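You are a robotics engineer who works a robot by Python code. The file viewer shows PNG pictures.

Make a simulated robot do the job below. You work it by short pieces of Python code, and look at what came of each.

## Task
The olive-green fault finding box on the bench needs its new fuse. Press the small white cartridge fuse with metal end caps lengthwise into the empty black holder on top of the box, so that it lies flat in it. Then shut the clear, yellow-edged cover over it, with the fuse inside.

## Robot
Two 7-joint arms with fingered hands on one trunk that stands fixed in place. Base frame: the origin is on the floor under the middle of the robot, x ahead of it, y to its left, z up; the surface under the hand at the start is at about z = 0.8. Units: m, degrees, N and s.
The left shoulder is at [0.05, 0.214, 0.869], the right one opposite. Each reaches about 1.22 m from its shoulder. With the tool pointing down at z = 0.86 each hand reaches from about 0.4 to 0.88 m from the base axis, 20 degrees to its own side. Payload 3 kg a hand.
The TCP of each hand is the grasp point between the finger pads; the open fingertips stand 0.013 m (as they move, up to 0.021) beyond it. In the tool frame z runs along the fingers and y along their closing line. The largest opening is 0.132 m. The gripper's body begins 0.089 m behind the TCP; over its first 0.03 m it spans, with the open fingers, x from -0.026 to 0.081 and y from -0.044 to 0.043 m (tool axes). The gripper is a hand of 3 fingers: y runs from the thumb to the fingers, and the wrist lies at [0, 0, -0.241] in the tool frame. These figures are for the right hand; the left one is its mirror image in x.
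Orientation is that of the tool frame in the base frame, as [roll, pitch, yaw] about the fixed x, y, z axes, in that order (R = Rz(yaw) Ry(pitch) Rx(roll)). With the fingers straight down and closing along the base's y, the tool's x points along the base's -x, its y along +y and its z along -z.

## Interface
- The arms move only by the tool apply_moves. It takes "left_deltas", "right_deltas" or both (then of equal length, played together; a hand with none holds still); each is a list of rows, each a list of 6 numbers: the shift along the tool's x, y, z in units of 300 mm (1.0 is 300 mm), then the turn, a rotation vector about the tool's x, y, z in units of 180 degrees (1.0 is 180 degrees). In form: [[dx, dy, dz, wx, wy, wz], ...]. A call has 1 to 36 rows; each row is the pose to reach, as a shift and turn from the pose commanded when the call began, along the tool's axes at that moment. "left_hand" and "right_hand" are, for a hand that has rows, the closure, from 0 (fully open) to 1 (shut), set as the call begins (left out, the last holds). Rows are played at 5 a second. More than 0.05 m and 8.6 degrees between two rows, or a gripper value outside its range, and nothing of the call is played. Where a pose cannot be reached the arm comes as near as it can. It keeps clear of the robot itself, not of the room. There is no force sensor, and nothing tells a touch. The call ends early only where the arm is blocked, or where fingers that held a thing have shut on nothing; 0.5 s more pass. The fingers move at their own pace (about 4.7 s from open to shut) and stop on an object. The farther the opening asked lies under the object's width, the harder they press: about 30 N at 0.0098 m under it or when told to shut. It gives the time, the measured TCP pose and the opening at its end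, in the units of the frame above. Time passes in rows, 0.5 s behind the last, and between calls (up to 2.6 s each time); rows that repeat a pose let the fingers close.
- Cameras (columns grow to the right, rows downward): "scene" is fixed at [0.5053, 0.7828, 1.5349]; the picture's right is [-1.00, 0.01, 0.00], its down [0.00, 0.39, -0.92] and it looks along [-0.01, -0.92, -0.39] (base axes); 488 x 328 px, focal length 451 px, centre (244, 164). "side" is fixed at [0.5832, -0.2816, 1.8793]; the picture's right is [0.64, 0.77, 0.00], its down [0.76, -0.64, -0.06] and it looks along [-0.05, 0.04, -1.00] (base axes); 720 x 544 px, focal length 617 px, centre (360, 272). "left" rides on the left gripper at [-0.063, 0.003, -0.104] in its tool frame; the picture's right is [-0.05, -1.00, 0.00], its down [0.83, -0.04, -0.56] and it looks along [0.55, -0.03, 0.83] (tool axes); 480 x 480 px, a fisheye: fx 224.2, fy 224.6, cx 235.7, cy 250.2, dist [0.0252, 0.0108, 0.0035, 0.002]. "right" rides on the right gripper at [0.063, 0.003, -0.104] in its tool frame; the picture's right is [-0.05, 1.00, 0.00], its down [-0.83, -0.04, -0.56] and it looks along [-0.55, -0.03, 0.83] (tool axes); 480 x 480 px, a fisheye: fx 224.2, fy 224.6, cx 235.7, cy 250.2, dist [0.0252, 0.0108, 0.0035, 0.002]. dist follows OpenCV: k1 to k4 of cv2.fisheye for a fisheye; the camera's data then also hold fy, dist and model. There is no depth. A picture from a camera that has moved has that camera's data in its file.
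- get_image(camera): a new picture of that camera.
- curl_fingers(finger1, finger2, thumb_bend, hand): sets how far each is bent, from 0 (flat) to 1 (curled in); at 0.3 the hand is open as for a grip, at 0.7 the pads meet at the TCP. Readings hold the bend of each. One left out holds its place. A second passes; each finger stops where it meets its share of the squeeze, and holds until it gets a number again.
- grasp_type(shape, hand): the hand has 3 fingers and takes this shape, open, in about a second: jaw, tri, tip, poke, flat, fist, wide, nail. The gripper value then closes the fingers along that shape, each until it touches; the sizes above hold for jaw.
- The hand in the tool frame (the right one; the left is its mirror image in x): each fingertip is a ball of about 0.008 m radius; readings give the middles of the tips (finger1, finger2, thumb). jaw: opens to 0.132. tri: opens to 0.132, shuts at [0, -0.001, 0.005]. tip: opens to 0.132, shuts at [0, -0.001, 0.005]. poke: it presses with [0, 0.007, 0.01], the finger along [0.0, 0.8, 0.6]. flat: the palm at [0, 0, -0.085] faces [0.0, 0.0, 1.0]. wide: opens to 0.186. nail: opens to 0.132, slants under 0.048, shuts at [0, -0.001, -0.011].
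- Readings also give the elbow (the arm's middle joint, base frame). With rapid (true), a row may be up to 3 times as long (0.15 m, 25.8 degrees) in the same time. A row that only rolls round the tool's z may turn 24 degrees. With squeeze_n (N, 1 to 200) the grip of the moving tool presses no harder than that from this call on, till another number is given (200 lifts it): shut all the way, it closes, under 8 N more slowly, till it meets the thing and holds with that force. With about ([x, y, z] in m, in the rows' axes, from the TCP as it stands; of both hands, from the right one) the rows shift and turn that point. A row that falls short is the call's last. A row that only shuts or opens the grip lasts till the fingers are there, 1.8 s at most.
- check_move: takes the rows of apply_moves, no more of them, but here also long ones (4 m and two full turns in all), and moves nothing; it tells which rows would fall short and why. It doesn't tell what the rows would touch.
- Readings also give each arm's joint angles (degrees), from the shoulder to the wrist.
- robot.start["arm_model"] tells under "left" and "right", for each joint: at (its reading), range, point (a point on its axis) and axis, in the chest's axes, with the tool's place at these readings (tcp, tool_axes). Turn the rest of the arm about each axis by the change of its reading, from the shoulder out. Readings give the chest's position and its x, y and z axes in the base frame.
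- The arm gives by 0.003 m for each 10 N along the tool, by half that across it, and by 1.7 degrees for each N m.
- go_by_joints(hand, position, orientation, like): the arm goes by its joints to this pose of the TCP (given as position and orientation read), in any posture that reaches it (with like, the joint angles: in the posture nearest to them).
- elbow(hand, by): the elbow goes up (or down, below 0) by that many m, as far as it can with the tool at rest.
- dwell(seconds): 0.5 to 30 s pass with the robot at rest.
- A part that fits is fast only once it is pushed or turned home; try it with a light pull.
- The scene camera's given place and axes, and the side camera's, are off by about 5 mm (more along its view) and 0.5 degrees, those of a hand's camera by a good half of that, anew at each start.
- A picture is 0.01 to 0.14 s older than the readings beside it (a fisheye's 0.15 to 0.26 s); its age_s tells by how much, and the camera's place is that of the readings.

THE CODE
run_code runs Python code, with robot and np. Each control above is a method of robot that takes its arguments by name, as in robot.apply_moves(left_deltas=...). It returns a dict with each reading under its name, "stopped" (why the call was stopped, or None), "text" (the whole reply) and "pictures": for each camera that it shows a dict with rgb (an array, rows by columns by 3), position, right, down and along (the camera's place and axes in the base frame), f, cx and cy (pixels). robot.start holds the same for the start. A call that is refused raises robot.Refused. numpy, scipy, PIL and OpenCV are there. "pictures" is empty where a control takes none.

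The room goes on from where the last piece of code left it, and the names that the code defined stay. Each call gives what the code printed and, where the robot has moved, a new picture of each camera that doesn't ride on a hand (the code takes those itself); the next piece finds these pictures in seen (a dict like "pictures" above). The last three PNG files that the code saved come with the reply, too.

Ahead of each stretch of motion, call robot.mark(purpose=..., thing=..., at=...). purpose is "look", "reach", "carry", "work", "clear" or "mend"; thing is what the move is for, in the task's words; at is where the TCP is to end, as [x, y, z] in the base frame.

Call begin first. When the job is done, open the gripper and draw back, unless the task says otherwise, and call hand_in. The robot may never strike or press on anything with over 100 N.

Request:
begin()

```text
The code runs in /workdir/runs/start0.
time: 0.0
left_position: [0.4342, -0.049, 1.2437]
left_orientation: [-180.0, 0.0, 153.1]
left_width: 0.1319
left_shape: jaw
left_bend: [0.3, 0.3, 0.3]
left_fingertips: [[-0.0123, 0.0738, 0.0042], [0.0123, 0.0733, 0.0052], [0.0002, -0.0753, 0.0035]]
left_joint angles: [-29.9, 4.8, -2.0, 12.2, 4.4, 38.9, 96.0]
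left_elbow: [0.2246, 0.0874, 1.4984]
right_position: [0.3533, -0.4004, 1.2171]
right_orientation: [179.9, 0.1, 153.1]
right_width: 0.1319
right_shape: jaw
right_bend: [0.3, 0.3, 0.3]
right_fingertips: [[0.0111, 0.0747, 0.005], [-0.0121, 0.0744, 0.0055], [0.0002, -0.0747, 0.004]]
right_joint angles: [31.6, -1.4, 0.1, 19.9, -0.2, 34.9, -94.7]
right_elbow: [0.1396, -0.2697, 1.5093]
chest position: [-0.0004, 0.0002, 0.9543]
chest axes: [[1.0, 0.0, 0.0], [0.0, 1.0, 0.0], [0.0, 0.0, 1.0]]
at 0 s; pictures: scene, side
```

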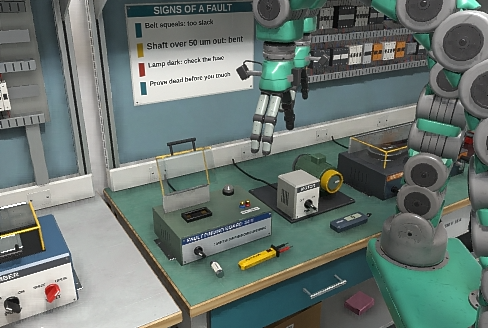

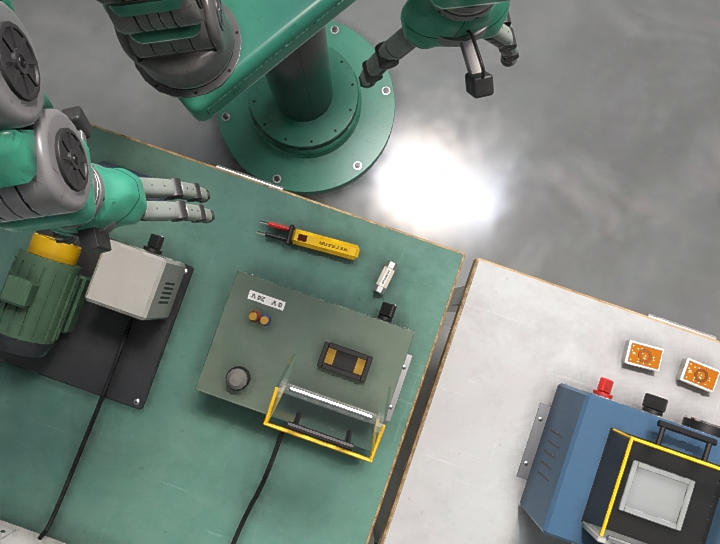

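```python
from PIL import Image
import cv2, json
print(robot.start.keys())
P=robot.start['pictures']
for k,v in P.items(): print(k,{a:b for a,b in v.items() if a!='rgb'})
def crop(p,box,s,name):
    im=Image.fromarray(np.asarray(p['rgb']).astype(np.uint8)).crop(box)
    im=im.resize((im.width*s,im.height*s),Image.BICUBIC); im.save(name)
crop(P['side'],(240,230,450,480),4,'a.png')
crop(P['scene'],(135,125,305,295),6,'b.png')
l=robot.get_image(camera='left')
print(l['text'])
Image.fromarray(l['pictures']['left']['rgb']).resize((960,960)).save('c.png')
print(robot.start['arm_model'])
```

```text
dict_keys(['stopped', 'text', 'time', 'left_position', 'left_orientation', 'left_width', 'left_shape', 'left_bend', 'left_fingertips', 'left_joint angles', 'left_elbow', 'right_position', 'right_orientation', 'right_width', 'right_shape', 'right_bend', 'right_fingertips', 'right_joint angles', 'right_elbow', 'chest position', 'chest axes', 'pictures', 'arm_model'])
scene {'position': array([0.5053, 0.7828, 1.5349]), 'right': array([-0.9999,  0.0124,  0.    ]), 'down': array([ 0.0049,  0.3899, -0.9208]), 'along': array([-0.0115, -0.9208, -0.39  ]), 'f': 450.6, 'cx': 244.0, 'cy': 164.0, 'age_s': 0.082}
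right {'position': array([ 0.2969, -0.3706,  1.3205]), 'right': array([ 4.984e-01,  8.669e-01, -8.000e-04]), 'down': array([ 0.7214, -0.4142,  0.5549]), 'along': array([ 0.4807, -0.2772, -0.8319]), 'f': 224.2, 'cx': 235.7, 'cy': 250.2, 'fy': 224.6, 'dist': array([0.0252, 0.0108, 0.0035, 0.002 ]), 'model': 'fisheye', 'age_s': 0.197}
left {'position': array([ 0.4913, -0.0748,  1.348 ]), 'right': array([-4.042e-01, -9.147e-01,  8.000e-04]), 'down': array([-0.76  ,  0.3363,  0.5561]), 'along': array([-0.5089,  0.2242, -0.8311]), 'f': 224.2, 'cx': 235.7, 'cy': 250.2, 'fy': 224.6, 'dist': array([0.0252, 0.0108, 0.0035, 0.002 ]), 'model': 'fisheye', 'age_s': 0.249}
side {'position': array([ 0.5832, -0.2816,  1.8793]), 'right': array([0.6433, 0.7657, 0.    ]), 'down': array([ 0.7642, -0.642 , -0.0613]), 'along': array([-0.047 ,  0.0395, -0.9981]), 'f': 617.0, 'cx': 360.0, 'cy': 272.0, 'age_s': 0.073}
taken
{'left': {'at': [-29.92, 4.79, -2.04, 12.24, 4.43, 38.86, 96.0], 'range': [[-141.0, 141.0], [-24.0, 37.0], [-36.0, 36.0], [-17.0, 37.0], [-164.0, 164.0], [-39.0, 39.0], [-172.0, 172.0]], 'point': [[0.05, 0.2137, -0.085], [0.0664, 0.2043, 0.1502], [0.0976, 0.1832, 0.2969], [0.2256, 0.0866, 0.5439], [0.2824, 0.0498, 0.5778], [0.4336, -0.0481, 0.532], [0.4336, -0.0481, 0.472]], 'axis': [[0.0, 0.0, 1.0], [1.4966, 2.6001, 0.0], [-1.6791, 0.9665, 0.4963], [2.0516, 3.4227, 0.2757], [-0.7509, 0.4861, -0.4471], [1.6304, 2.5183, -0.0003], [0.0001, 0.0, 1.0]], 'slides': [False, False, False, False, False, False, False], 'tcp': [0.4336, -0.0481, 0.2906], 'tool_axes': [[-0.8917, 0.4527, 0.0001], [0.4527, 0.8917, -0.0001], [-0.0001, 0.0, -1.0]]}, 'right': {'at': [31.62, -1.42, 0.09, 19.86, -0.18, 34.95, -94.73], 'range': [[-141.0, 141.0], [-24.0, 37.0], [-36.0, 36.0], [-17.0, 37.0], [-164.0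, 164.0], [-39.0, 39.0], [-172.0, 172.0]], 'point': [[0.05, -0.2138, -0.085], [0.0452, -0.2108, 0.1514], [0.0355, -0.205, 0.3025], [0.1382, -0.2691, 0.5559], [0.2005, -0.3075, 0.5753], [0.3518, -0.4008, 0.5039], [0.3518, -0.4008, 0.4439]], 'axis': [[0.0, 0.0, -1.0], [1.573, 2.5545, 0.0], [1.6983, -1.0458, 0.1487], [2.0966, 3.4065, 0.0122], [0.8228, -0.5073, 0.256], [1.5745, 2.5536, 0.0], [-0.0001, 0.0001, -1.0]], 'slides': [False, False, False, False, False, False, False], 'tcp': [0.3518, -0.4008, 0.2625], 'tool_axes': [[-0.8916, 0.4529, 0.0002], [0.4529, 0.8916, 0.0], [-0.0001, 0.0001, -1.0]]}}
at 0 s; pictures: a.png, b.png, c.png
```

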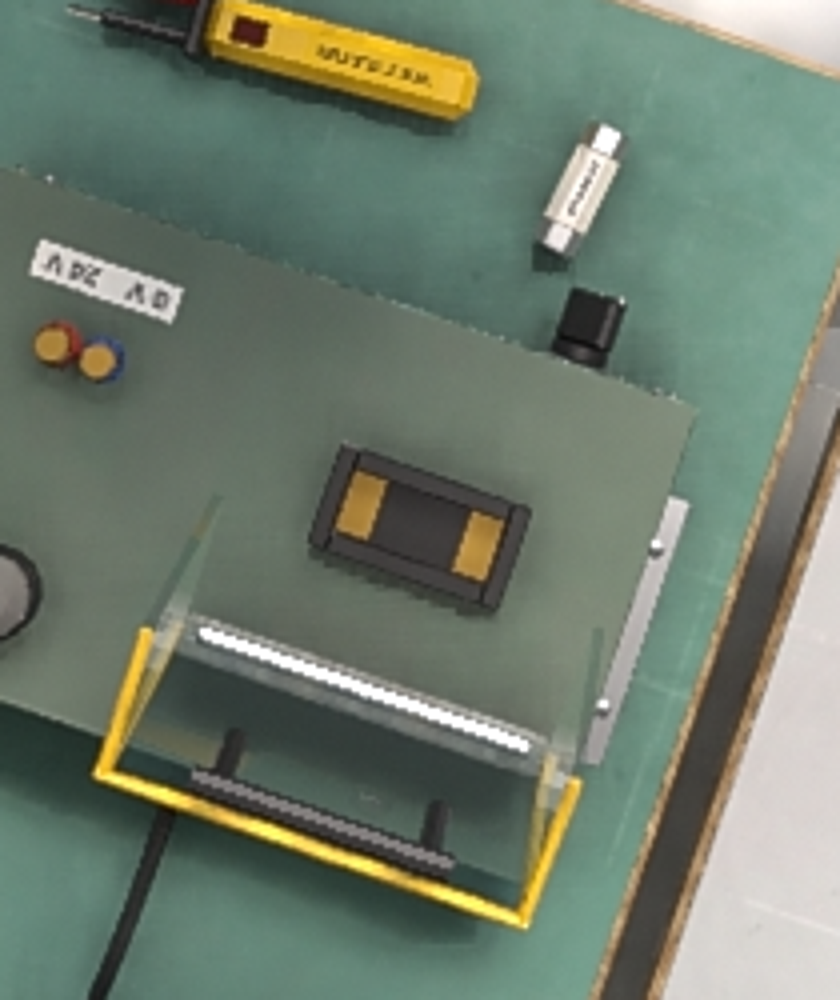

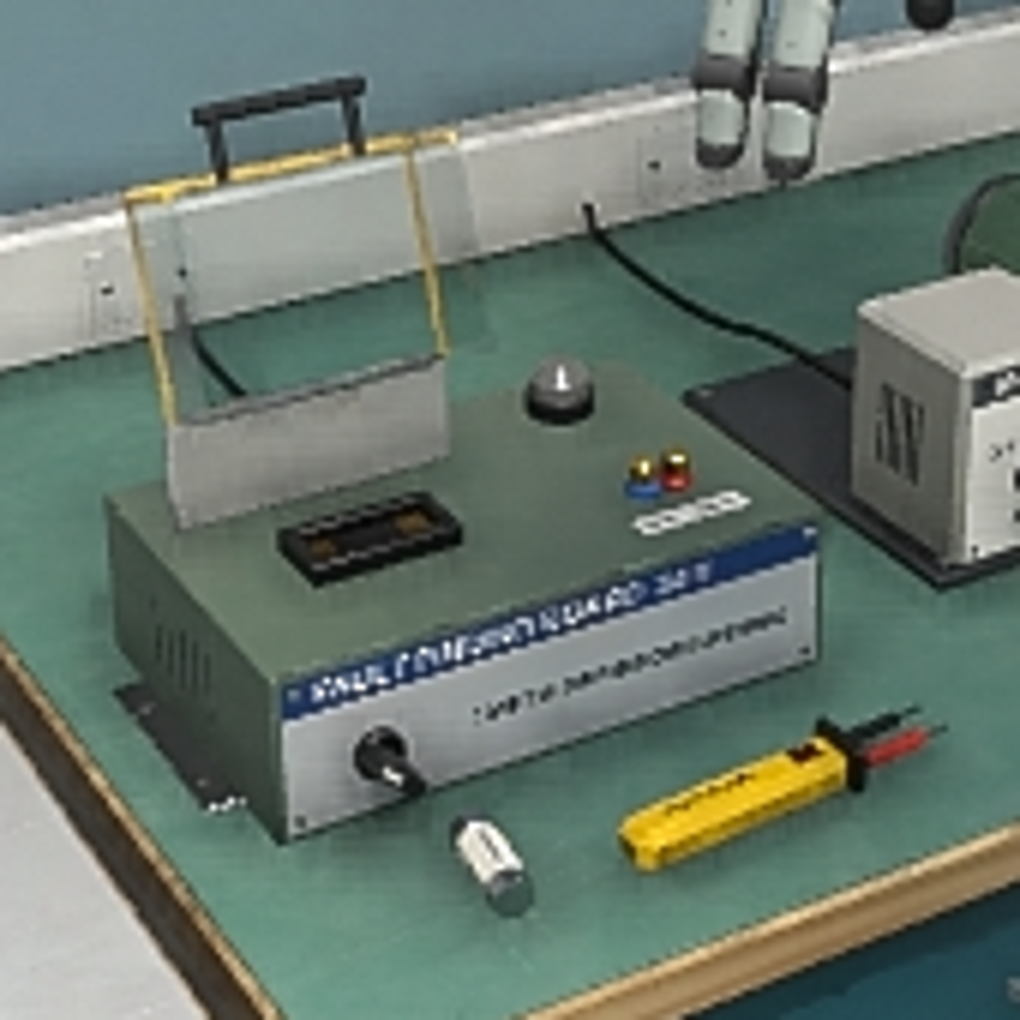

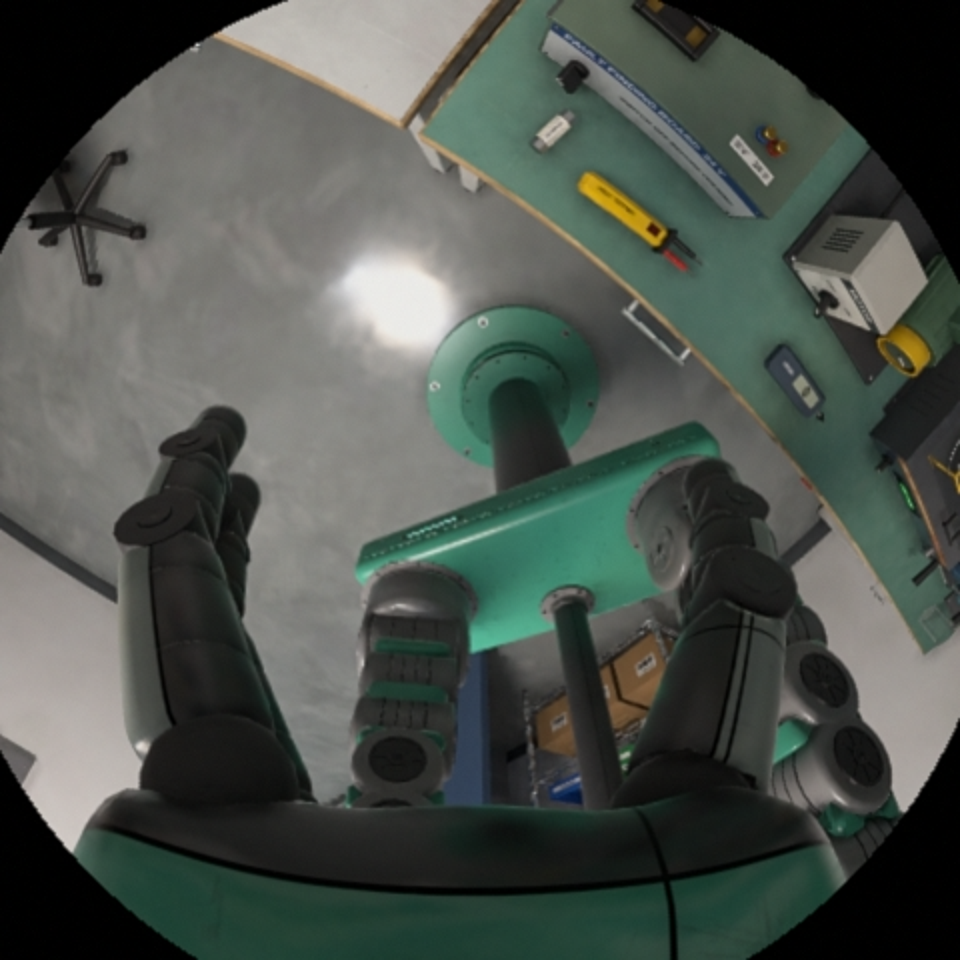

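```python
from scipy.spatial.transform import Rotation as Rot
np.set_printoptions(precision=4,suppress=True)
def ray(p,uv):
    u,v=uv
    if p.get('model')=='fisheye':
        x=(u-p['cx'])/p['f']; y=(v-p['cy'])/p['fy']; td=np.hypot(x,y); k=p['dist']; t=td
        for _ in range(30):
            f=t*(1+k[0]*t**2+k[1]*t**4+k[2]*t**6+k[3]*t**8)-td
            t-=f/(1+3*k[0]*t**2+5*k[1]*t**4+7*k[2]*t**6+9*k[3]*t**8)
        d=np.array([np.sin(t)*x/max(td,1e-9),np.sin(t)*y/max(td,1e-9),np.cos(t)])
    else:
        d=np.array([(u-p['cx'])/p['f'],(v-p['cy'])/p['f'],1])
    d=d[0]*np.array(p['right'])+d[1]*np.array(p['down'])+d[2]*np.array(p['along'])
    return np.array(p['position']),d/np.linalg.norm(d)
def proj(p,X):
    d=np.array(X)-np.array(p['position']); x,y,z=d@p['right'],d@p['down'],d@p['along']
    if p.get('model')=='fisheye':
        r=np.hypot(x,y); t=np.arctan2(r,z); k=p['dist']; td=t*(1+k[0]*t**2+k[1]*t**4+k[2]*t**6+k[3]*t**8)
        return np.array([p['cx']+p['f']*td*x/r,p['cy']+p['fy']*td*y/r])
    return np.array([p['cx']+p['f']*x/z,p['cy']+p['f']*y/z])
def onz(p,uv,z):
    o,d=ray(p,uv); return o+d*(z-o[2])/d[2]
def tri(*obs):
    A=np.zeros((3,3));b=np.zeros(3);R=[]
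    for p,uv in obs:
        o,d=ray(p,uv);M=np.eye(3)-np.outer(d,d);A+=M;b+=M@o;R.append((o,M))
    X=np.linalg.solve(A,b)
    return X,np.array([np.linalg.norm(M@(X-o)) for o,M in R])
S=P['side'];C=P['scene'];L0=l['pictures']['left']
sa=lambda u,v:(240+u/4,230+v/4)
sc=lambda u,v:(135+u/6,125+v/6)
pts={'fuse':(sa(582,190),sc(492,862),(553/2,131/2)),
'box FR top':(sa(697,405),sc(278,680),(552/2,22/2)),
'hold1':(sa(530,508),sc(312,567),None),
'hold2':(sa(345,444),sc(464,522),(718/2,32/2)),
'hold3':(sa(308,545),sc(425,491),None),
'hold4':(sa(495,610),sc(277,530),None),
'cov1':(sa(525,922),sc(128,195),None),
'cov2':(sa(99,772),sc(412,143),None),
'cov3':(sa(146,630),sc(455,136),None),
'hand1':(sa(452,863),sc(193,117),None),
'hand2':(sa(193,773),sc(365,84),None),
'hinge1':(sa(545,755),sc(172,425),None),
'hinge2':(sa(190,628),sc(443,357),None),
'red':(sa(52,345),sc(677,457),None),
'blue':(sa(97,362),sc(642,465),None),
'tester':(sa(250,30),sc(803,752),(653/2,229/2)),
}
for k,(a,b,c) in pts.items():
    print(k,*tri((S,a),(C,b)), tri((S,a),(C,b),(L0,c)) if c else '')
r=robot.get_image(camera='right');R0=r['pictures']['right']
Image.fromarray(R0['rgb']).resize((960,960)).save('c.png')
crop(S,(360,250,410,330),12,'a.png')
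crop(S,(305,330,385,395),12,'b.png')
```

```text
fuse [ 0.5666 -0.2118  0.812 ] [0.002 0.002] (array([ 0.5663, -0.2087,  0.8123]), array([0.0038, 0.0025, 0.0042]))
box FR top [ 0.6614 -0.2375  0.8908] [0.0035 0.0035] (array([ 0.6603, -0.234 ,  0.8897]), array([0.0056, 0.0038, 0.0057]))
hold1 [ 0.6513 -0.3141  0.9034] [0.001 0.001] 
hold2 [ 0.5841 -0.3537  0.9046] [0.0023 0.0023] (array([ 0.5899, -0.357 ,  0.9132]), array([0.0054, 0.0122, 0.0165]))
hold3 [ 0.6052 -0.3904  0.9017] [0.0022 0.0022] 
hold4 [ 0.6723 -0.3503  0.9029] [0.0016 0.0016] 
cov1 [ 0.7406 -0.3973  1.0566] [0.0029 0.0029] 
cov2 [ 0.6132 -0.4744  1.0522] [0.0032 0.0032] 
cov3 [ 0.5879 -0.4289  1.0731] [0.0025 0.0025] 
hand1 [ 0.7061 -0.3975  1.0953] [0.0014 0.0014] 
hand2 [ 0.6313 -0.442   1.0951] [0.0026 0.0026] 
hinge1 [ 0.7211 -0.367   0.9507] [0.0012 0.0012] 
hinge2 [ 0.5985 -0.4382  0.9515] [0.003 0.003] 
red [ 0.4806 -0.417   0.9055] [0.0018 0.0018] 
blue [ 0.4977 -0.4076  0.9061] [0.0013 0.0013] 
tester [ 0.4237 -0.2773  0.8245] [0.0008 0.0008] (array([ 0.4242, -0.2748,  0.8243]), array([0.0025, 0.002 , 0.0037]))
at 0 s; pictures: c.png, a.png, b.png
```

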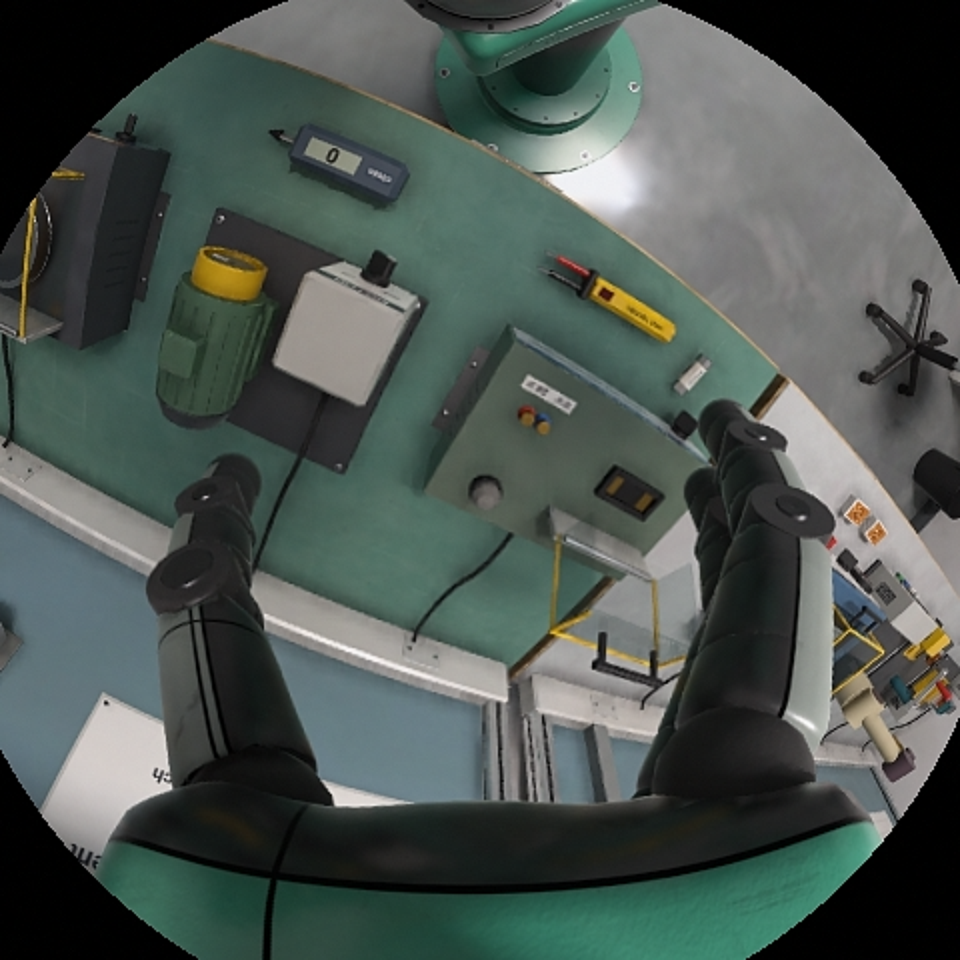

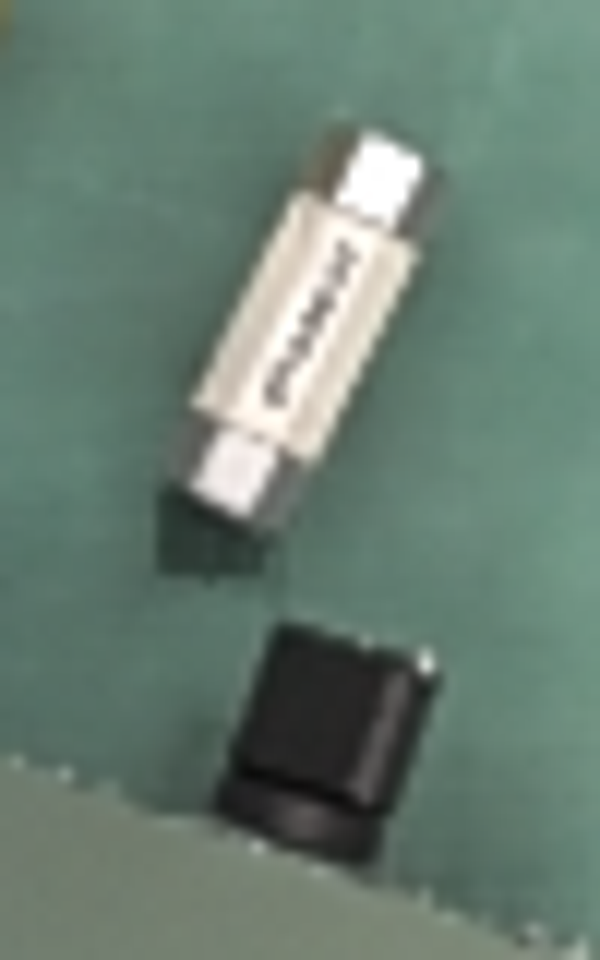

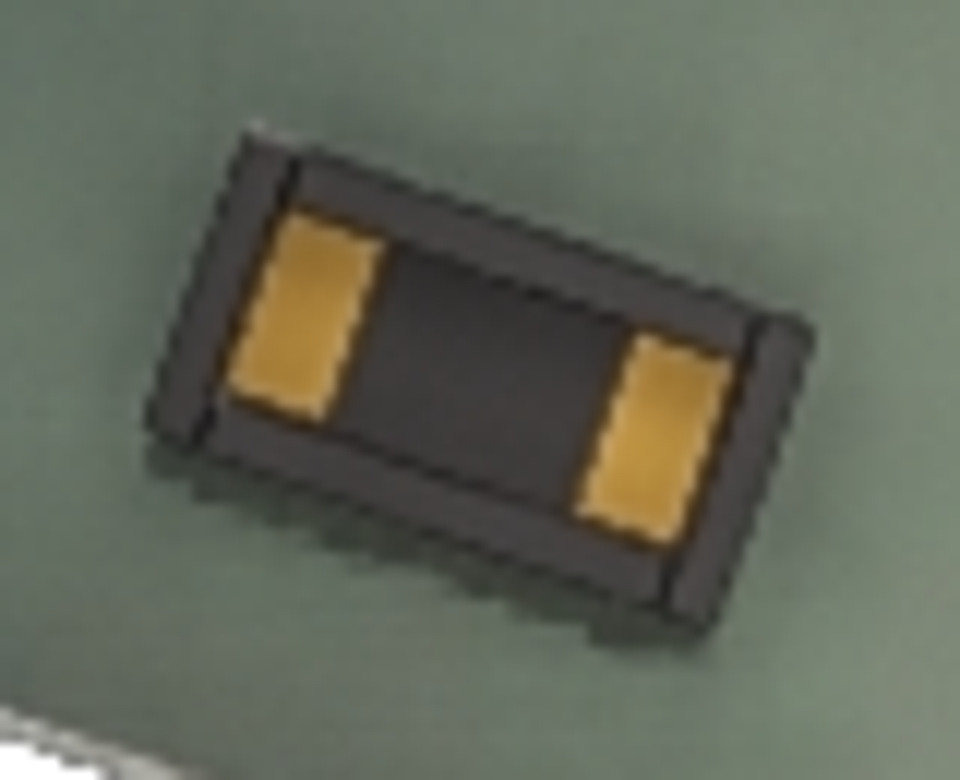

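```python
f1=onz(S,(360+392/12,250+143/12),0.812);f2=onz(S,(360+218/12,250+508/12),0.812)
print(f1,f2,np.linalg.norm(f1-f2),np.degrees(np.arctan2(*(f1-f2)[1::-1])))
w=[onz(S,(360+u/12,250+v/12),0.81) for u,v in [(298,190),(420,248),(312,465),(190,402)]]
print([np.linalg.norm(w[i]-w[(i+1)%4]) for i in range(4)], np.degrees(np.arctan2(*(w[0]+w[1]-w[2]-w[3])[1::-1])))
for q,z in (([(246,124),(818,322),(712,632),(142,428)],0.903),([(292,208),(738,360),(675,548),(226,392)],0.895)):
    w=[onz(S,(305+u/12,330+v/12),z) for u,v in q]
    print(np.mean(w,0),[np.linalg.norm(w[i]-w[(i+1)%4]) for i in range(4)], np.degrees(np.arctan2(*(w[1]+w[2]-w[0]-w[3])[1::-1])))
def RPY(o): return Rot.from_euler('xyz',o,degrees=True)
def down(yaw): return RPY([180,0,yaw])
cmd={'p':np.array(robot.start['right_position']),'R':RPY(robot.start['right_orientation'])}
def torows(poses):
    return [list(cmd['R'].inv().apply(p-cmd['p'])/0.3)+list((cmd['R'].inv()*R).as_rotvec()/np.pi) for p,R in poses]
ah=np.radians(30.6); U=np.array([np.cos(ah),np.sin(ah),0]); F=np.array([-np.sin(ah),np.cos(ah),0]); Z=np.array([0,0,1.])
def lean(yaw,t): return Rot.from_rotvec(-U*np.radians(t))*down(yaw)   # t>0: wrist toward box front
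print(lean(30.6,20).apply([0,0,-1])@F)
H=np.array([0.660,-0.4026,0.951]); B=np.array([0.669,-0.420,1.095])
for yaw in (30.6,210.6):
    poses=[(np.array([0.566,-0.21,0.9]),down(114.3)),(np.array([0.566,-0.21,0.815]),down(114.3)),(np.array([0.566,-0.21,0.95]),down(114.3)),(np.array([0.628,-0.352,0.95]),lean(yaw,8)),(np.array([0.628,-0.352,0.91]),lean(yaw,8)),(np.array([0.61,-0.32,1.12]),lean(yaw,5)),(B+Z*0.04,lean(yaw,-10))]
    for a in np.linspace(0,1,6):
        poses.append((H+Rot.from_rotvec(-U*np.radians(110*a)).apply(B-H),lean(yaw,-10+70*a)))
    print(yaw,robot.check_move(right_deltas=torows(poses))['text'])
crop(C,(225,0,325,165),6,'a.png')
crop(S,(340,0,540,110),5,'b.png')
crop(S,(0,90,230,260),4,'c.png')
```

```text
[ 0.556  -0.1847  0.812 ] [ 0.5801 -0.238   0.812 ] 0.05849067818364533 114.38900444850698
[np.float64(0.01954042430892171), np.float64(0.035119191343612424), np.float64(0.01982619981286013), np.float64(0.03448936656618973)] 113.15449595601613
[ 0.6297 -0.3516  0.903 ] [np.float64(0.07934528286051966), np.float64(0.042577788758495785), np.float64(0.07915601693470457), np.float64(0.04182609145366374)] 30.708812498907367
[ 0.6304 -0.3519  0.895 ] [np.float64(0.06224066847450827), np.float64(0.025983609076776208), np.float64(0.06269037549138685), np.float64(0.025650843750297192)] 31.108426067337696
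0.3420201433256688
30.6 right hand would fall short: row 7, 8, 11, 12, 13 (row 7: joint 6 at its end (1 is at the shoulder); short by 0.039 m and 5.0 degrees; another posture of the arm reaches the last pose)
right fingertips at the last pose, as now bent (base frame): [[0.616, -0.311, 0.98], [0.595, -0.323, 0.98], [0.567, -0.252, 0.852]]
210.6 right hand would fall short: row 7, 8, 11, 12, 13 (row 7: joint 6 at its end (1 is at the shoulder); short by 0.039 m and 5.0 degrees; another posture of the arm reaches the last pose)
right fingertips at the last pose, as now bent (base frame): [[0.557, -0.26, 0.852], [0.578, -0.247, 0.852], [0.606, -0.317, 0.982]]
at 0 s; pictures: scene, side, a.png, b.png, c.png
```

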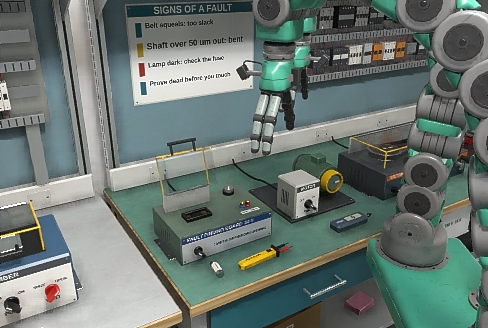

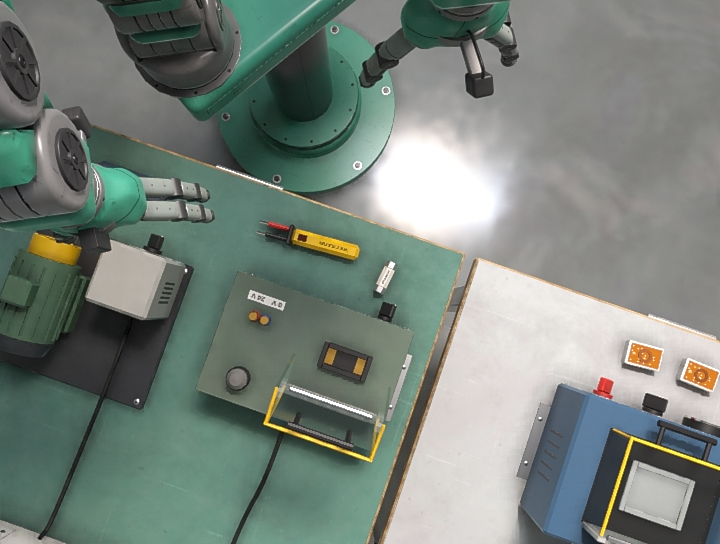

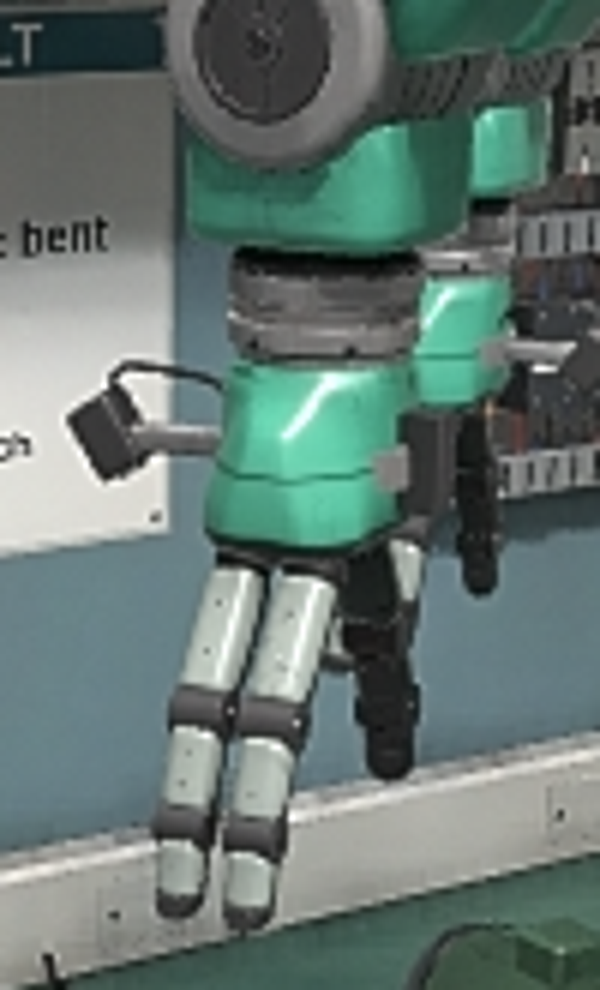

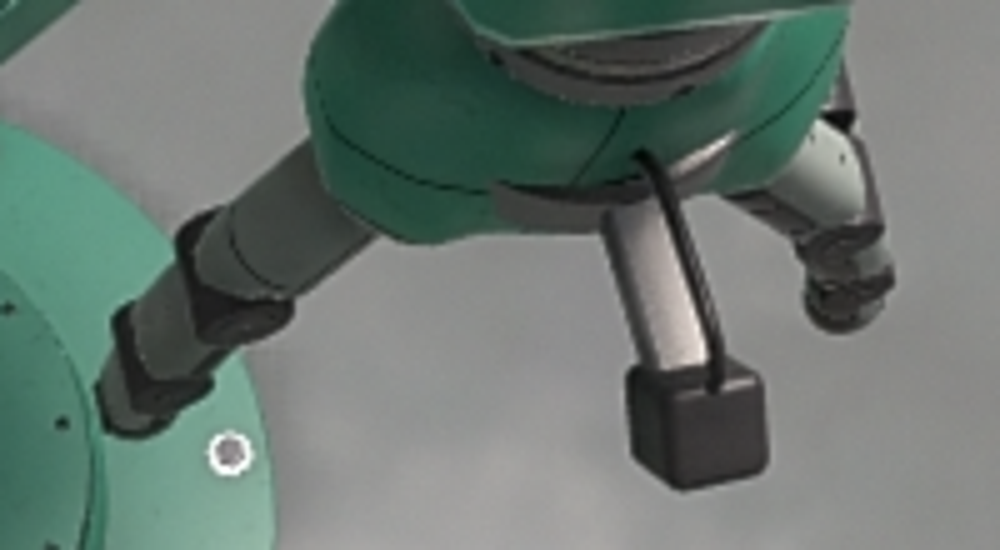

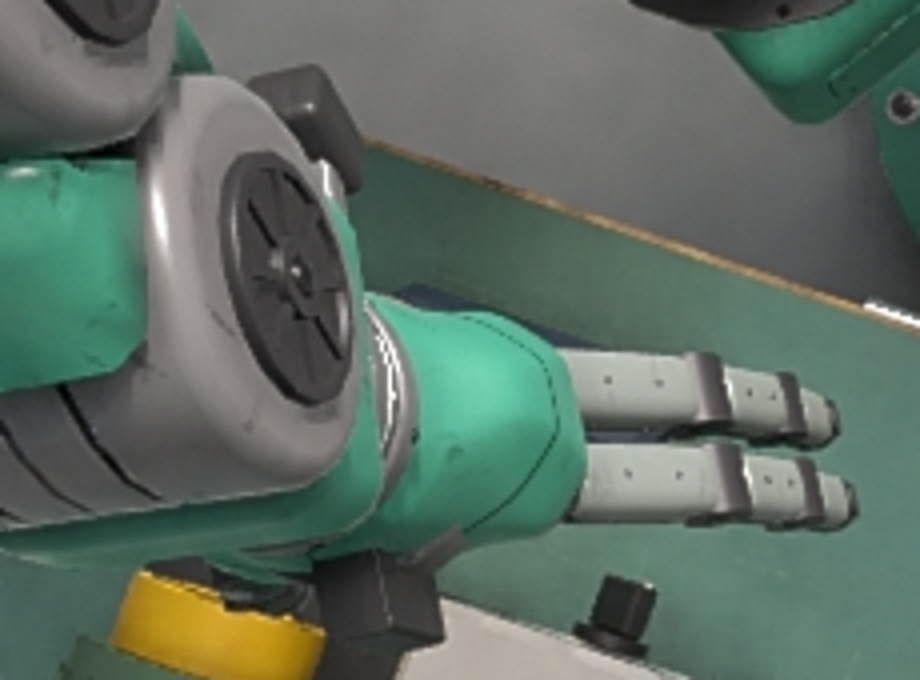

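```python
from scipy.optimize import least_squares
AM=robot.start['arm_model']; CH=np.array(robot.start['chest position'])
def fk(side,q,pts=False):
    m=AM[side]; R=np.eye(3); t=np.zeros(3); out=[]
    for i in range(7):
        a=np.array(m['axis'][i]); p=np.array(m['point'][i]); out.append(R@p+t+CH)
        Ri=Rot.from_rotvec(a*np.radians(q[i]-m['at'][i])).as_matrix()
        t=R@(p-Ri@p)+t; R=R@Ri
    if pts: return out
    return R@np.array(m['tcp'])+t+CH, Rot.from_matrix(R@np.array(m['tool_axes']).T)
def ik(side,p,R,q0):
    rg=np.array(AM[side]['range'])
    def res(q):
        a,b=fk(side,q); return np.r_[(a-p)*10,(b*R.inv()).as_rotvec()*2,(q-q0)*1e-4]
    s=least_squares(res,np.clip(q0,rg[:,0]+.1,rg[:,1]-.1),bounds=(rg[:,0],rg[:,1]),max_nfev=60)
    return s.x,np.linalg.norm(s.fun[:6])
for side in ('right','left'):
    print(side)
    for a in (0,30,60,85,110):
        p=H+Rot.from_rotvec(-U*np.radians(a)).apply(B-H)
        q=np.array(AM[side]['at']); q[6]=45 if side=='right' else 0; row=[]
        for t in (-10,0,10,20,30,40,50,60):
            q,e=ik(side,p,lean(30.6 if side=='right' else 210.6,t),q); row.append('%d:%s'%(t,'ok' if e<0.01 else '%.2f'%e))
        print(a,p,row)
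for p,R in [(np.array([0.566,-0.21,0.815]),down(114.3)),(np.array([0.628,-0.352,0.91]),lean(30.6,8)),(np.array([0.628,-0.352,0.91]),lean(210.6,8))]:
    print(ik('right',p,R,np.array(AM['right']['at'])))
for yaw in (30.6,210.6):
  for t0,t1 in ((0,45),(5,35)):
    poses=[(np.array([0.566,-0.21,0.9]),down(114.3)),(np.array([0.566,-0.21,0.815]),down(114.3)),(np.array([0.566,-0.21,0.95]),down(114.3)),(np.array([0.628,-0.352,0.95]),lean(yaw,8)),(np.array([0.628,-0.352,0.91]),lean(yaw,8)),(np.array([0.61,-0.32,1.12]),lean(yaw,8)),(B+Z*0.04,lean(yaw,t0))]
    for a in np.linspace(0,1,6):
        poses.append((H+Rot.from_rotvec(-U*np.radians(110*a)).apply(B-H),lean(yaw,t0+(t1-t0)*a)))
    print(yaw,t0,t1,robot.check_move(right_deltas=torows(poses))['text'])
```

```text
right
0 [ 0.669 -0.42   1.095] ['-10:0.45', '0:0.23', '10:ok', '20:ok', '30:ok', '40:ok', '50:ok', '60:ok']
30 [ 0.631  -0.3558  1.0855] ['-10:0.17', '0:ok', '10:ok', '20:ok', '30:ok', '40:ok', '50:ok', '60:ok']
60 [ 0.6005 -0.3042  1.0399] ['-10:ok', '0:ok', '10:ok', '20:ok', '30:ok', '40:ok', '50:ok', '60:ok']
85 [ 0.5869 -0.2812  0.983 ] ['-10:ok', '0:ok', '10:ok', '20:ok', '30:ok', '40:ok', '50:ok', '60:ok']
110 [ 0.5868 -0.2809  0.9201] ['-10:ok', '0:ok', '10:ok', '20:ok', '30:ok', '40:ok', '50:ok', '60:ok']
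left
0 [ 0.669 -0.42   1.095] ['-10:1.60', '0:1.34', '10:1.09', '20:0.83', '30:0.59', '40:0.35', '50:0.12', '60:ok']
30 [ 0.631  -0.3558  1.0855] ['-10:1.14', '0:0.88', '10:0.62', '20:0.36', '30:0.11', '40:ok', '50:ok', '60:ok']
60 [ 0.6005 -0.3042  1.0399] ['-10:0.73', '0:0.46', '10:0.19', '20:ok', '30:ok', '40:ok', '50:ok', '60:ok']
85 [ 0.5869 -0.2812  0.983 ] ['-10:0.50', '0:0.23', '10:ok', '20:ok', '30:ok', '40:ok', '50:ok', '60:ok']
110 [ 0.5868 -0.2809  0.9201] ['-10:0.43', '0:0.16', '10:ok', '20:ok', '30:ok', '40:ok', '50:ok', '60:0.10']
(array([ 14.148 ,  15.0975, -13.0547,  18.0099,  20.6848,  20.4164,
       -29.5417]), np.float64(3.03577453543921e-05))
(array([ 24.9401,  13.8443, -11.959 ,  13.556 ,  11.7192,  25.6094,
        49.4287]), np.float64(6.438895269399868e-05))
(array([  18.2849,   14.148 ,   -6.7647,   14.036 ,    3.8798,   25.1846,
       -130.0229]), np.float64(1.3233487959427149e-05))
30.6 0 45 right hand would fall short: row 12, 13 (row 12: the arm would meet the other arm; short by 0.044 m and 9.0 degrees; another posture of the arm reaches the last pose)
right fingertips at the last pose, as now bent (base frame): [[0.623, -0.324, 0.967], [0.603, -0.336, 0.967], [0.559, -0.238, 0.863]]
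30.6 5 35 right hand would fall short: row 12 (row 12: the arm would meet the other arm; short by 0.019 m and 2.0 degrees; no clear posture reaches the last pose from here; it does with the tool turned by [13.0, 8.0, 0.0] degrees about the base axes)
right fingertips at the last pose, as now bent (base frame): [[0.627, -0.33, 0.957], [0.607, -0.342, 0.957], [0.554, -0.231, 0.872]]
210.6 0 45 right hand would fall short: row 12, 13 (row 12: the arm would meet the other arm; short by 0.047 m and 8.0 degrees; another posture of the arm reaches the last pose)
right fingertips at the last pose, as now bent (base frame): [[0.549, -0.246, 0.863], [0.57, -0.234, 0.863], [0.613, -0.33, 0.969]]
210.6 5 35 right hand would fall short: row 13 (row 13: the arm would meet the other arm; short by 0.046 m and 5.0 degrees; no clear posture reaches the last pose from here; it does with the tool turned by [-13.0, -8.0, 0.0] degrees about the base axes)
right fingertips at the last pose, as now bent (base frame): [[0.545, -0.238, 0.872], [0.565, -0.226, 0.872], [0.617, -0.337, 0.958]]
at 0 s; pictures: scene, side
```

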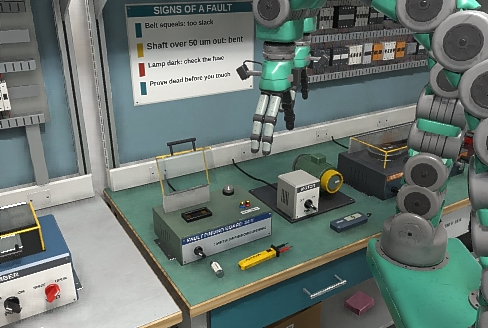

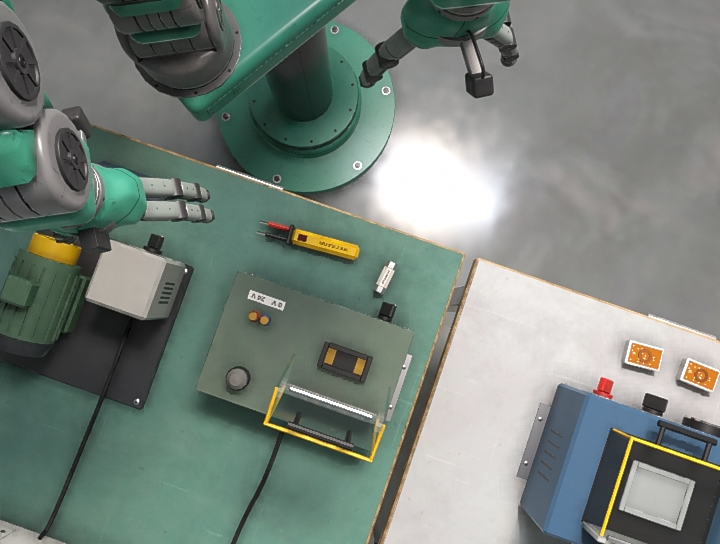

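```python
from scipy.spatial.transform import Slerp
from scipy.interpolate import CubicSpline, PchipInterpolator
LP=np.array(robot.start['left_position']);LR=RPY(robot.start['left_orientation']);LS=np.array([0.05,0.214,0])
def lrow(a):
    Rz=Rot.from_euler('z',a,degrees=True); p=LS+Rz.apply(LP-LS)
    return list(LR.inv().apply(p-LP)/0.3)+list((LR.inv()*Rz*LR).as_rotvec()/np.pi)
for sw in (20,30):
  for yaw in (30.6,210.6):
    t0,t1=12,60
    poses=[(np.array([0.566,-0.21,0.9]),down(114.3)),(np.array([0.566,-0.21,0.815]),down(114.3)),(np.array([0.566,-0.21,0.95]),down(114.3)),(np.array([0.628,-0.352,0.95]),lean(yaw,8)),(np.array([0.628,-0.352,0.91]),lean(yaw,8)),(np.array([0.61,-0.32,1.12]),lean(yaw,12)),(B+Z*0.04,lean(yaw,t0))]
    for a in np.linspace(0,1,6):
        poses.append((H+Rot.from_rotvec(-U*np.radians(110*a)).apply(B-H),lean(yaw,t0+(t1-t0)*a)))
    print(sw,yaw,robot.check_move(right_deltas=torows(poses),left_deltas=[lrow(sw)]*len(poses))['text'])
```

```text
20 30.6 every row is in reach
left fingertips at the last pose, as now bent (base frame): [[0.521, 0.171, 1.239], [0.497, 0.174, 1.239], [0.491, 0.025, 1.24]]
right fingertips at the last pose, as now bent (base frame): [[0.616, -0.311, 0.98], [0.595, -0.323, 0.98], [0.567, -0.252, 0.852]]
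20 210.6 every row is in reach
left fingertips at the last pose, as now bent (base frame): [[0.521, 0.171, 1.239], [0.497, 0.174, 1.239], [0.491, 0.025, 1.24]]
right fingertips at the last pose, as now bent (base frame): [[0.557, -0.26, 0.852], [0.578, -0.247, 0.852], [0.606, -0.317, 0.982]]
30 30.6 every row is in reach
left fingertips at the last pose, as now bent (base frame): [[0.522, 0.254, 1.239], [0.498, 0.252, 1.239], [0.518, 0.104, 1.24]]
right fingertips at the last pose, as now bent (base frame): [[0.616, -0.311, 0.98], [0.595, -0.323, 0.98], [0.567, -0.252, 0.852]]
30 210.6 every row is in reach
left fingertips at the last pose, as now bent (base frame): [[0.522, 0.254, 1.239], [0.498, 0.252, 1.239], [0.518, 0.104, 1.24]]
right fingertips at the last pose, as now bent (base frame): [[0.557, -0.26, 0.852], [0.578, -0.247, 0.852], [0.606, -0.317, 0.982]]
at 0 s; pictures: scene, side
```

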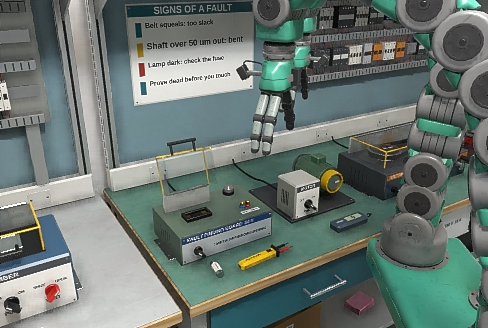

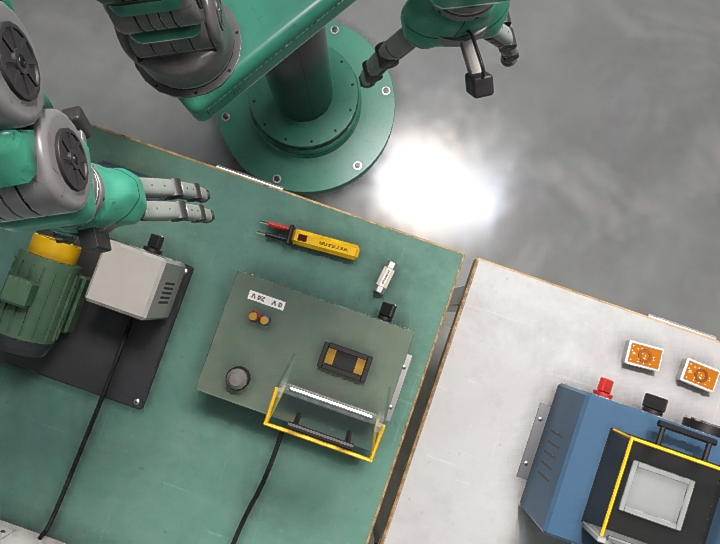

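```python
def path(keys,n,ease=True):
    ks=[(cmd['p'],cmd['R'])]+list(keys)
    d=[0]
    for (p,R),(q,Q) in zip(ks,ks[1:]): d.append(d[-1]+max(np.linalg.norm(q-p)/0.05,np.degrees((Q*R.inv()).magnitude())/12,1e-4))
    d=np.array(d)/d[-1]
    ps=PchipInterpolator(d,np.array([k[0] for k in ks])); sl=Slerp(d,Rot.concatenate([k[1] for k in ks]))
    t=np.arange(1,n+1)/n
    s=np.clip(0.35*t+0.65*(3*t*t-2*t**3) if ease else t,0,1)
    return [(ps(x),sl(x)) for x in s]
def go(poses,**kw):
    global last
    last=robot.apply_moves(right_deltas=torows(poses),**kw)
    if last['stopped']:
        cmd['p']=np.array(last['right_position']);cmd['R']=RPY(last['right_orientation']); print(last['text'])
    else: cmd['p'],cmd['R']=np.array(poses[-1][0]),poses[-1][1]
    print('t',last['time'],'stopped',last['stopped'],'cmd',cmd['p'],cmd['R'].as_euler('xyz',degrees=True))
    print({k[6:]:last[k] for k in last if k.startswith('right_')})
    return last
def snap(name='c.png',cam='right'):
    p=robot.get_image(camera=cam)['pictures'][cam]
    Image.fromarray(p['rgb']).resize((960,960),Image.BICUBIC).save(name); return p
tgt=np.array([0.567,-0.210,0.885])
n=18
poses=path([(np.array([0.535,-0.235,1.0]),down(120)),(tgt,down(114))],n)
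t=np.clip(np.arange(1,n+1)/10,0,1)
robot.mark(purpose='reach',thing='white cartridge fuse',at=tgt.tolist())
go(poses,left_deltas=[lrow(22*(3*x*x-2*x**3)) for x in t],right_hand=0.68)
print(last['text'])
R1=snap()
```

```text
t 4.1 stopped None cmd [ 0.567 -0.21   0.885] [180.   0. 114.]
{'position': [0.5645, -0.2112, 0.8841], 'orientation': [-179.9, 0.0, 114.0], 'width': 0.0435, 'shape': 'jaw', 'bend': [0.57, 0.57, 0.57], 'fingertips': [[0.012, 0.029, 0.0057], [-0.0114, 0.0288, 0.0054], [-0.0003, -0.0297, 0.0035]], 'joint angles': [12.4, 8.0, -16.3, 25.2, 35.8, 19.1, -43.2], 'elbow': [0.3858, -0.148, 1.3352]}
time: 4.1
left_position: [0.5034, 0.1148, 1.244]
left_orientation: [-180.0, 0.0, 174.9]
left_width: 0.1319
left_shape: jaw
left_bend: [0.3, 0.3, 0.3]
left_fingertips: [[-0.0123, 0.0738, 0.0042], [0.0123, 0.0733, 0.0052], [0.0002, -0.0753, 0.0035]]
left_joint angles: [-16.3, 4.8, 1.9, 12.2, -4.0, 38.9, 98.5]
left_elbow: [0.2648, 0.1719, 1.4975]
right_position: [0.5645, -0.2112, 0.8841]
right_orientation: [-179.9, 0.0, 114.0]
right_width: 0.0435
right_shape: jaw
right_bend: [0.57, 0.57, 0.57]
right_fingertips: [[0.012, 0.029, 0.0057], [-0.0114, 0.0288, 0.0054], [-0.0003, -0.0297, 0.0035]]
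right_joint angles: [12.4, 8.0, -16.3, 25.2, 35.8, 19.1, -43.2]
right_elbow: [0.3858, -0.148, 1.3352]
left joints allow a turn about the tool's z of: [270.0, -80.0]
right joints allow a turn about the tool's z of: [220.0, -170.0]
chest position: [-0.0004, 0.0002, 0.9543]
chest axes: [[1.0, 0.0, 0.0], [0.0, 1.0, 0.0], [0.0, 0.0, 1.0]]
at 4 s; pictures: scene, side, c.png
```

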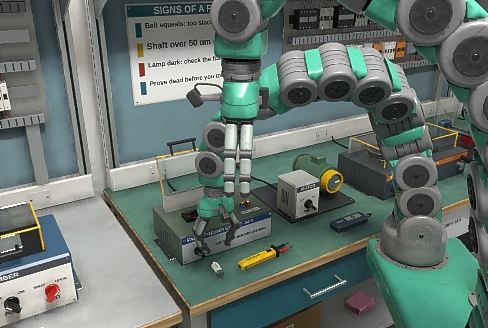

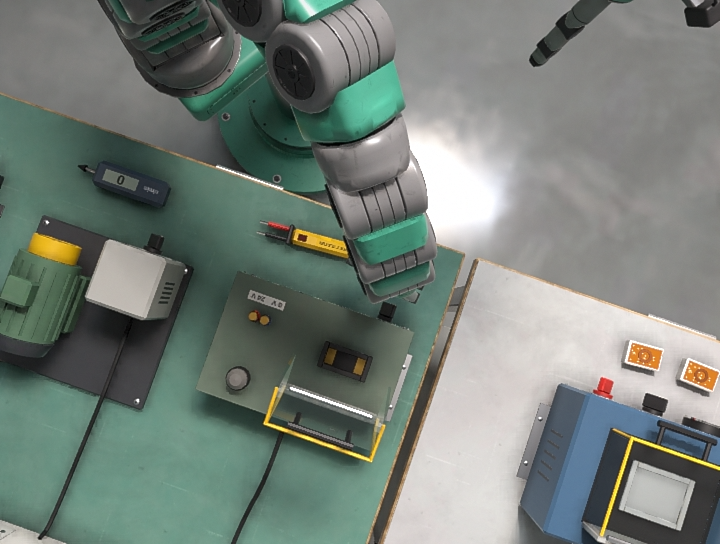

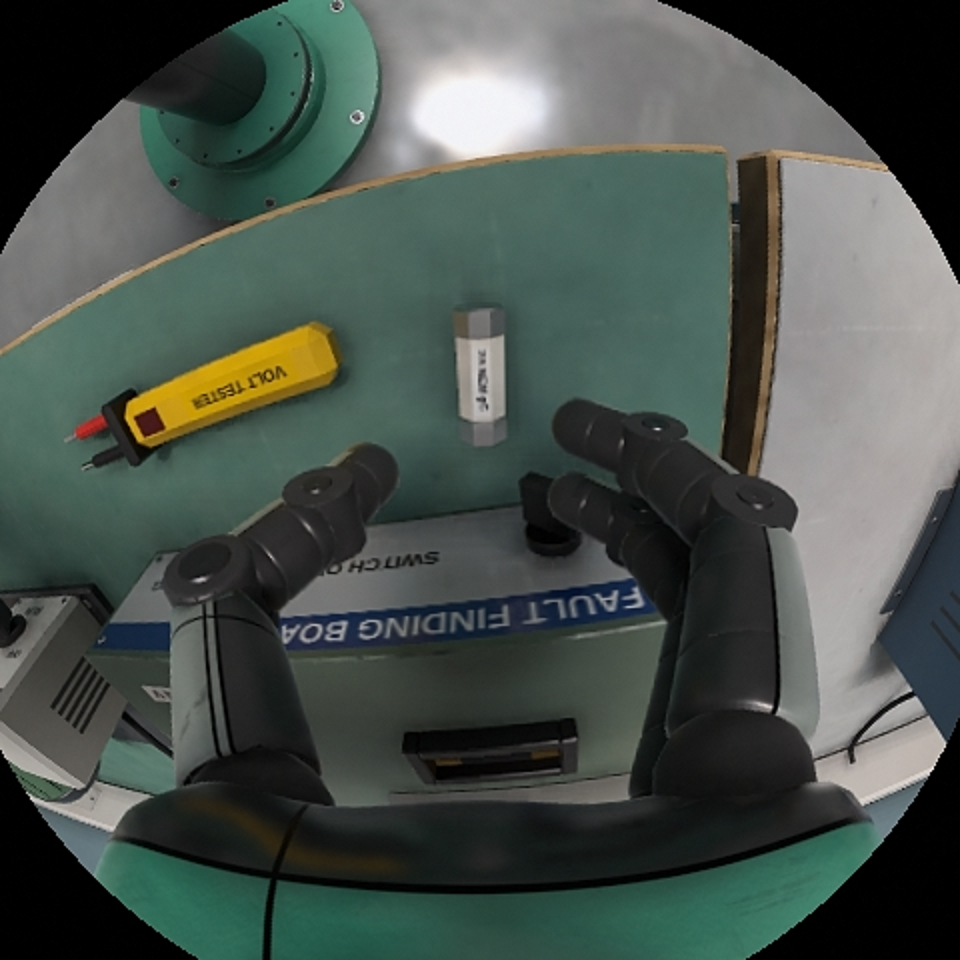

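```python
print({a:b for a,b in R1.items() if a!='rgb'})
crop(R1,(200,140,290,240),10,'a.png')
crop(R1,(190,345,300,405),9,'b.png')
crop(R0,(250,110,370,270),7,'c.png')
def tips(r):
    return [np.array(r['right_position'])+RPY(r['right_orientation']).apply(t) for t in r['right_fingertips']]
print([proj(R1,t)*2 for t in tips(last)])
print([proj(R0,t)*2 for t in tips(robot.start)])
r1=last
```

```text
{'position': array([ 0.5423, -0.1533,  0.9881]), 'right': array([ 0.9335,  0.3585, -0.0011]), 'down': array([ 0.2984, -0.7755,  0.5564]), 'along': array([ 0.1987, -0.5197, -0.8309]), 'f': 224.2, 'cx': 235.7, 'cy': 250.2, 'fy': 224.6, 'dist': array([0.0252, 0.0108, 0.0035, 0.002 ]), 'model': 'fisheye', 'age_s': 0.178}
[array([576.4178, 423.6048]), array([570.681 , 496.5306]), array([367.0706, 476.5828])]
[array([731.5235, 433.9257]), array([713.4027, 498.9752]), array([237.7009, 488.7735])]
at 4 s; pictures: a.png, b.png, c.png
```

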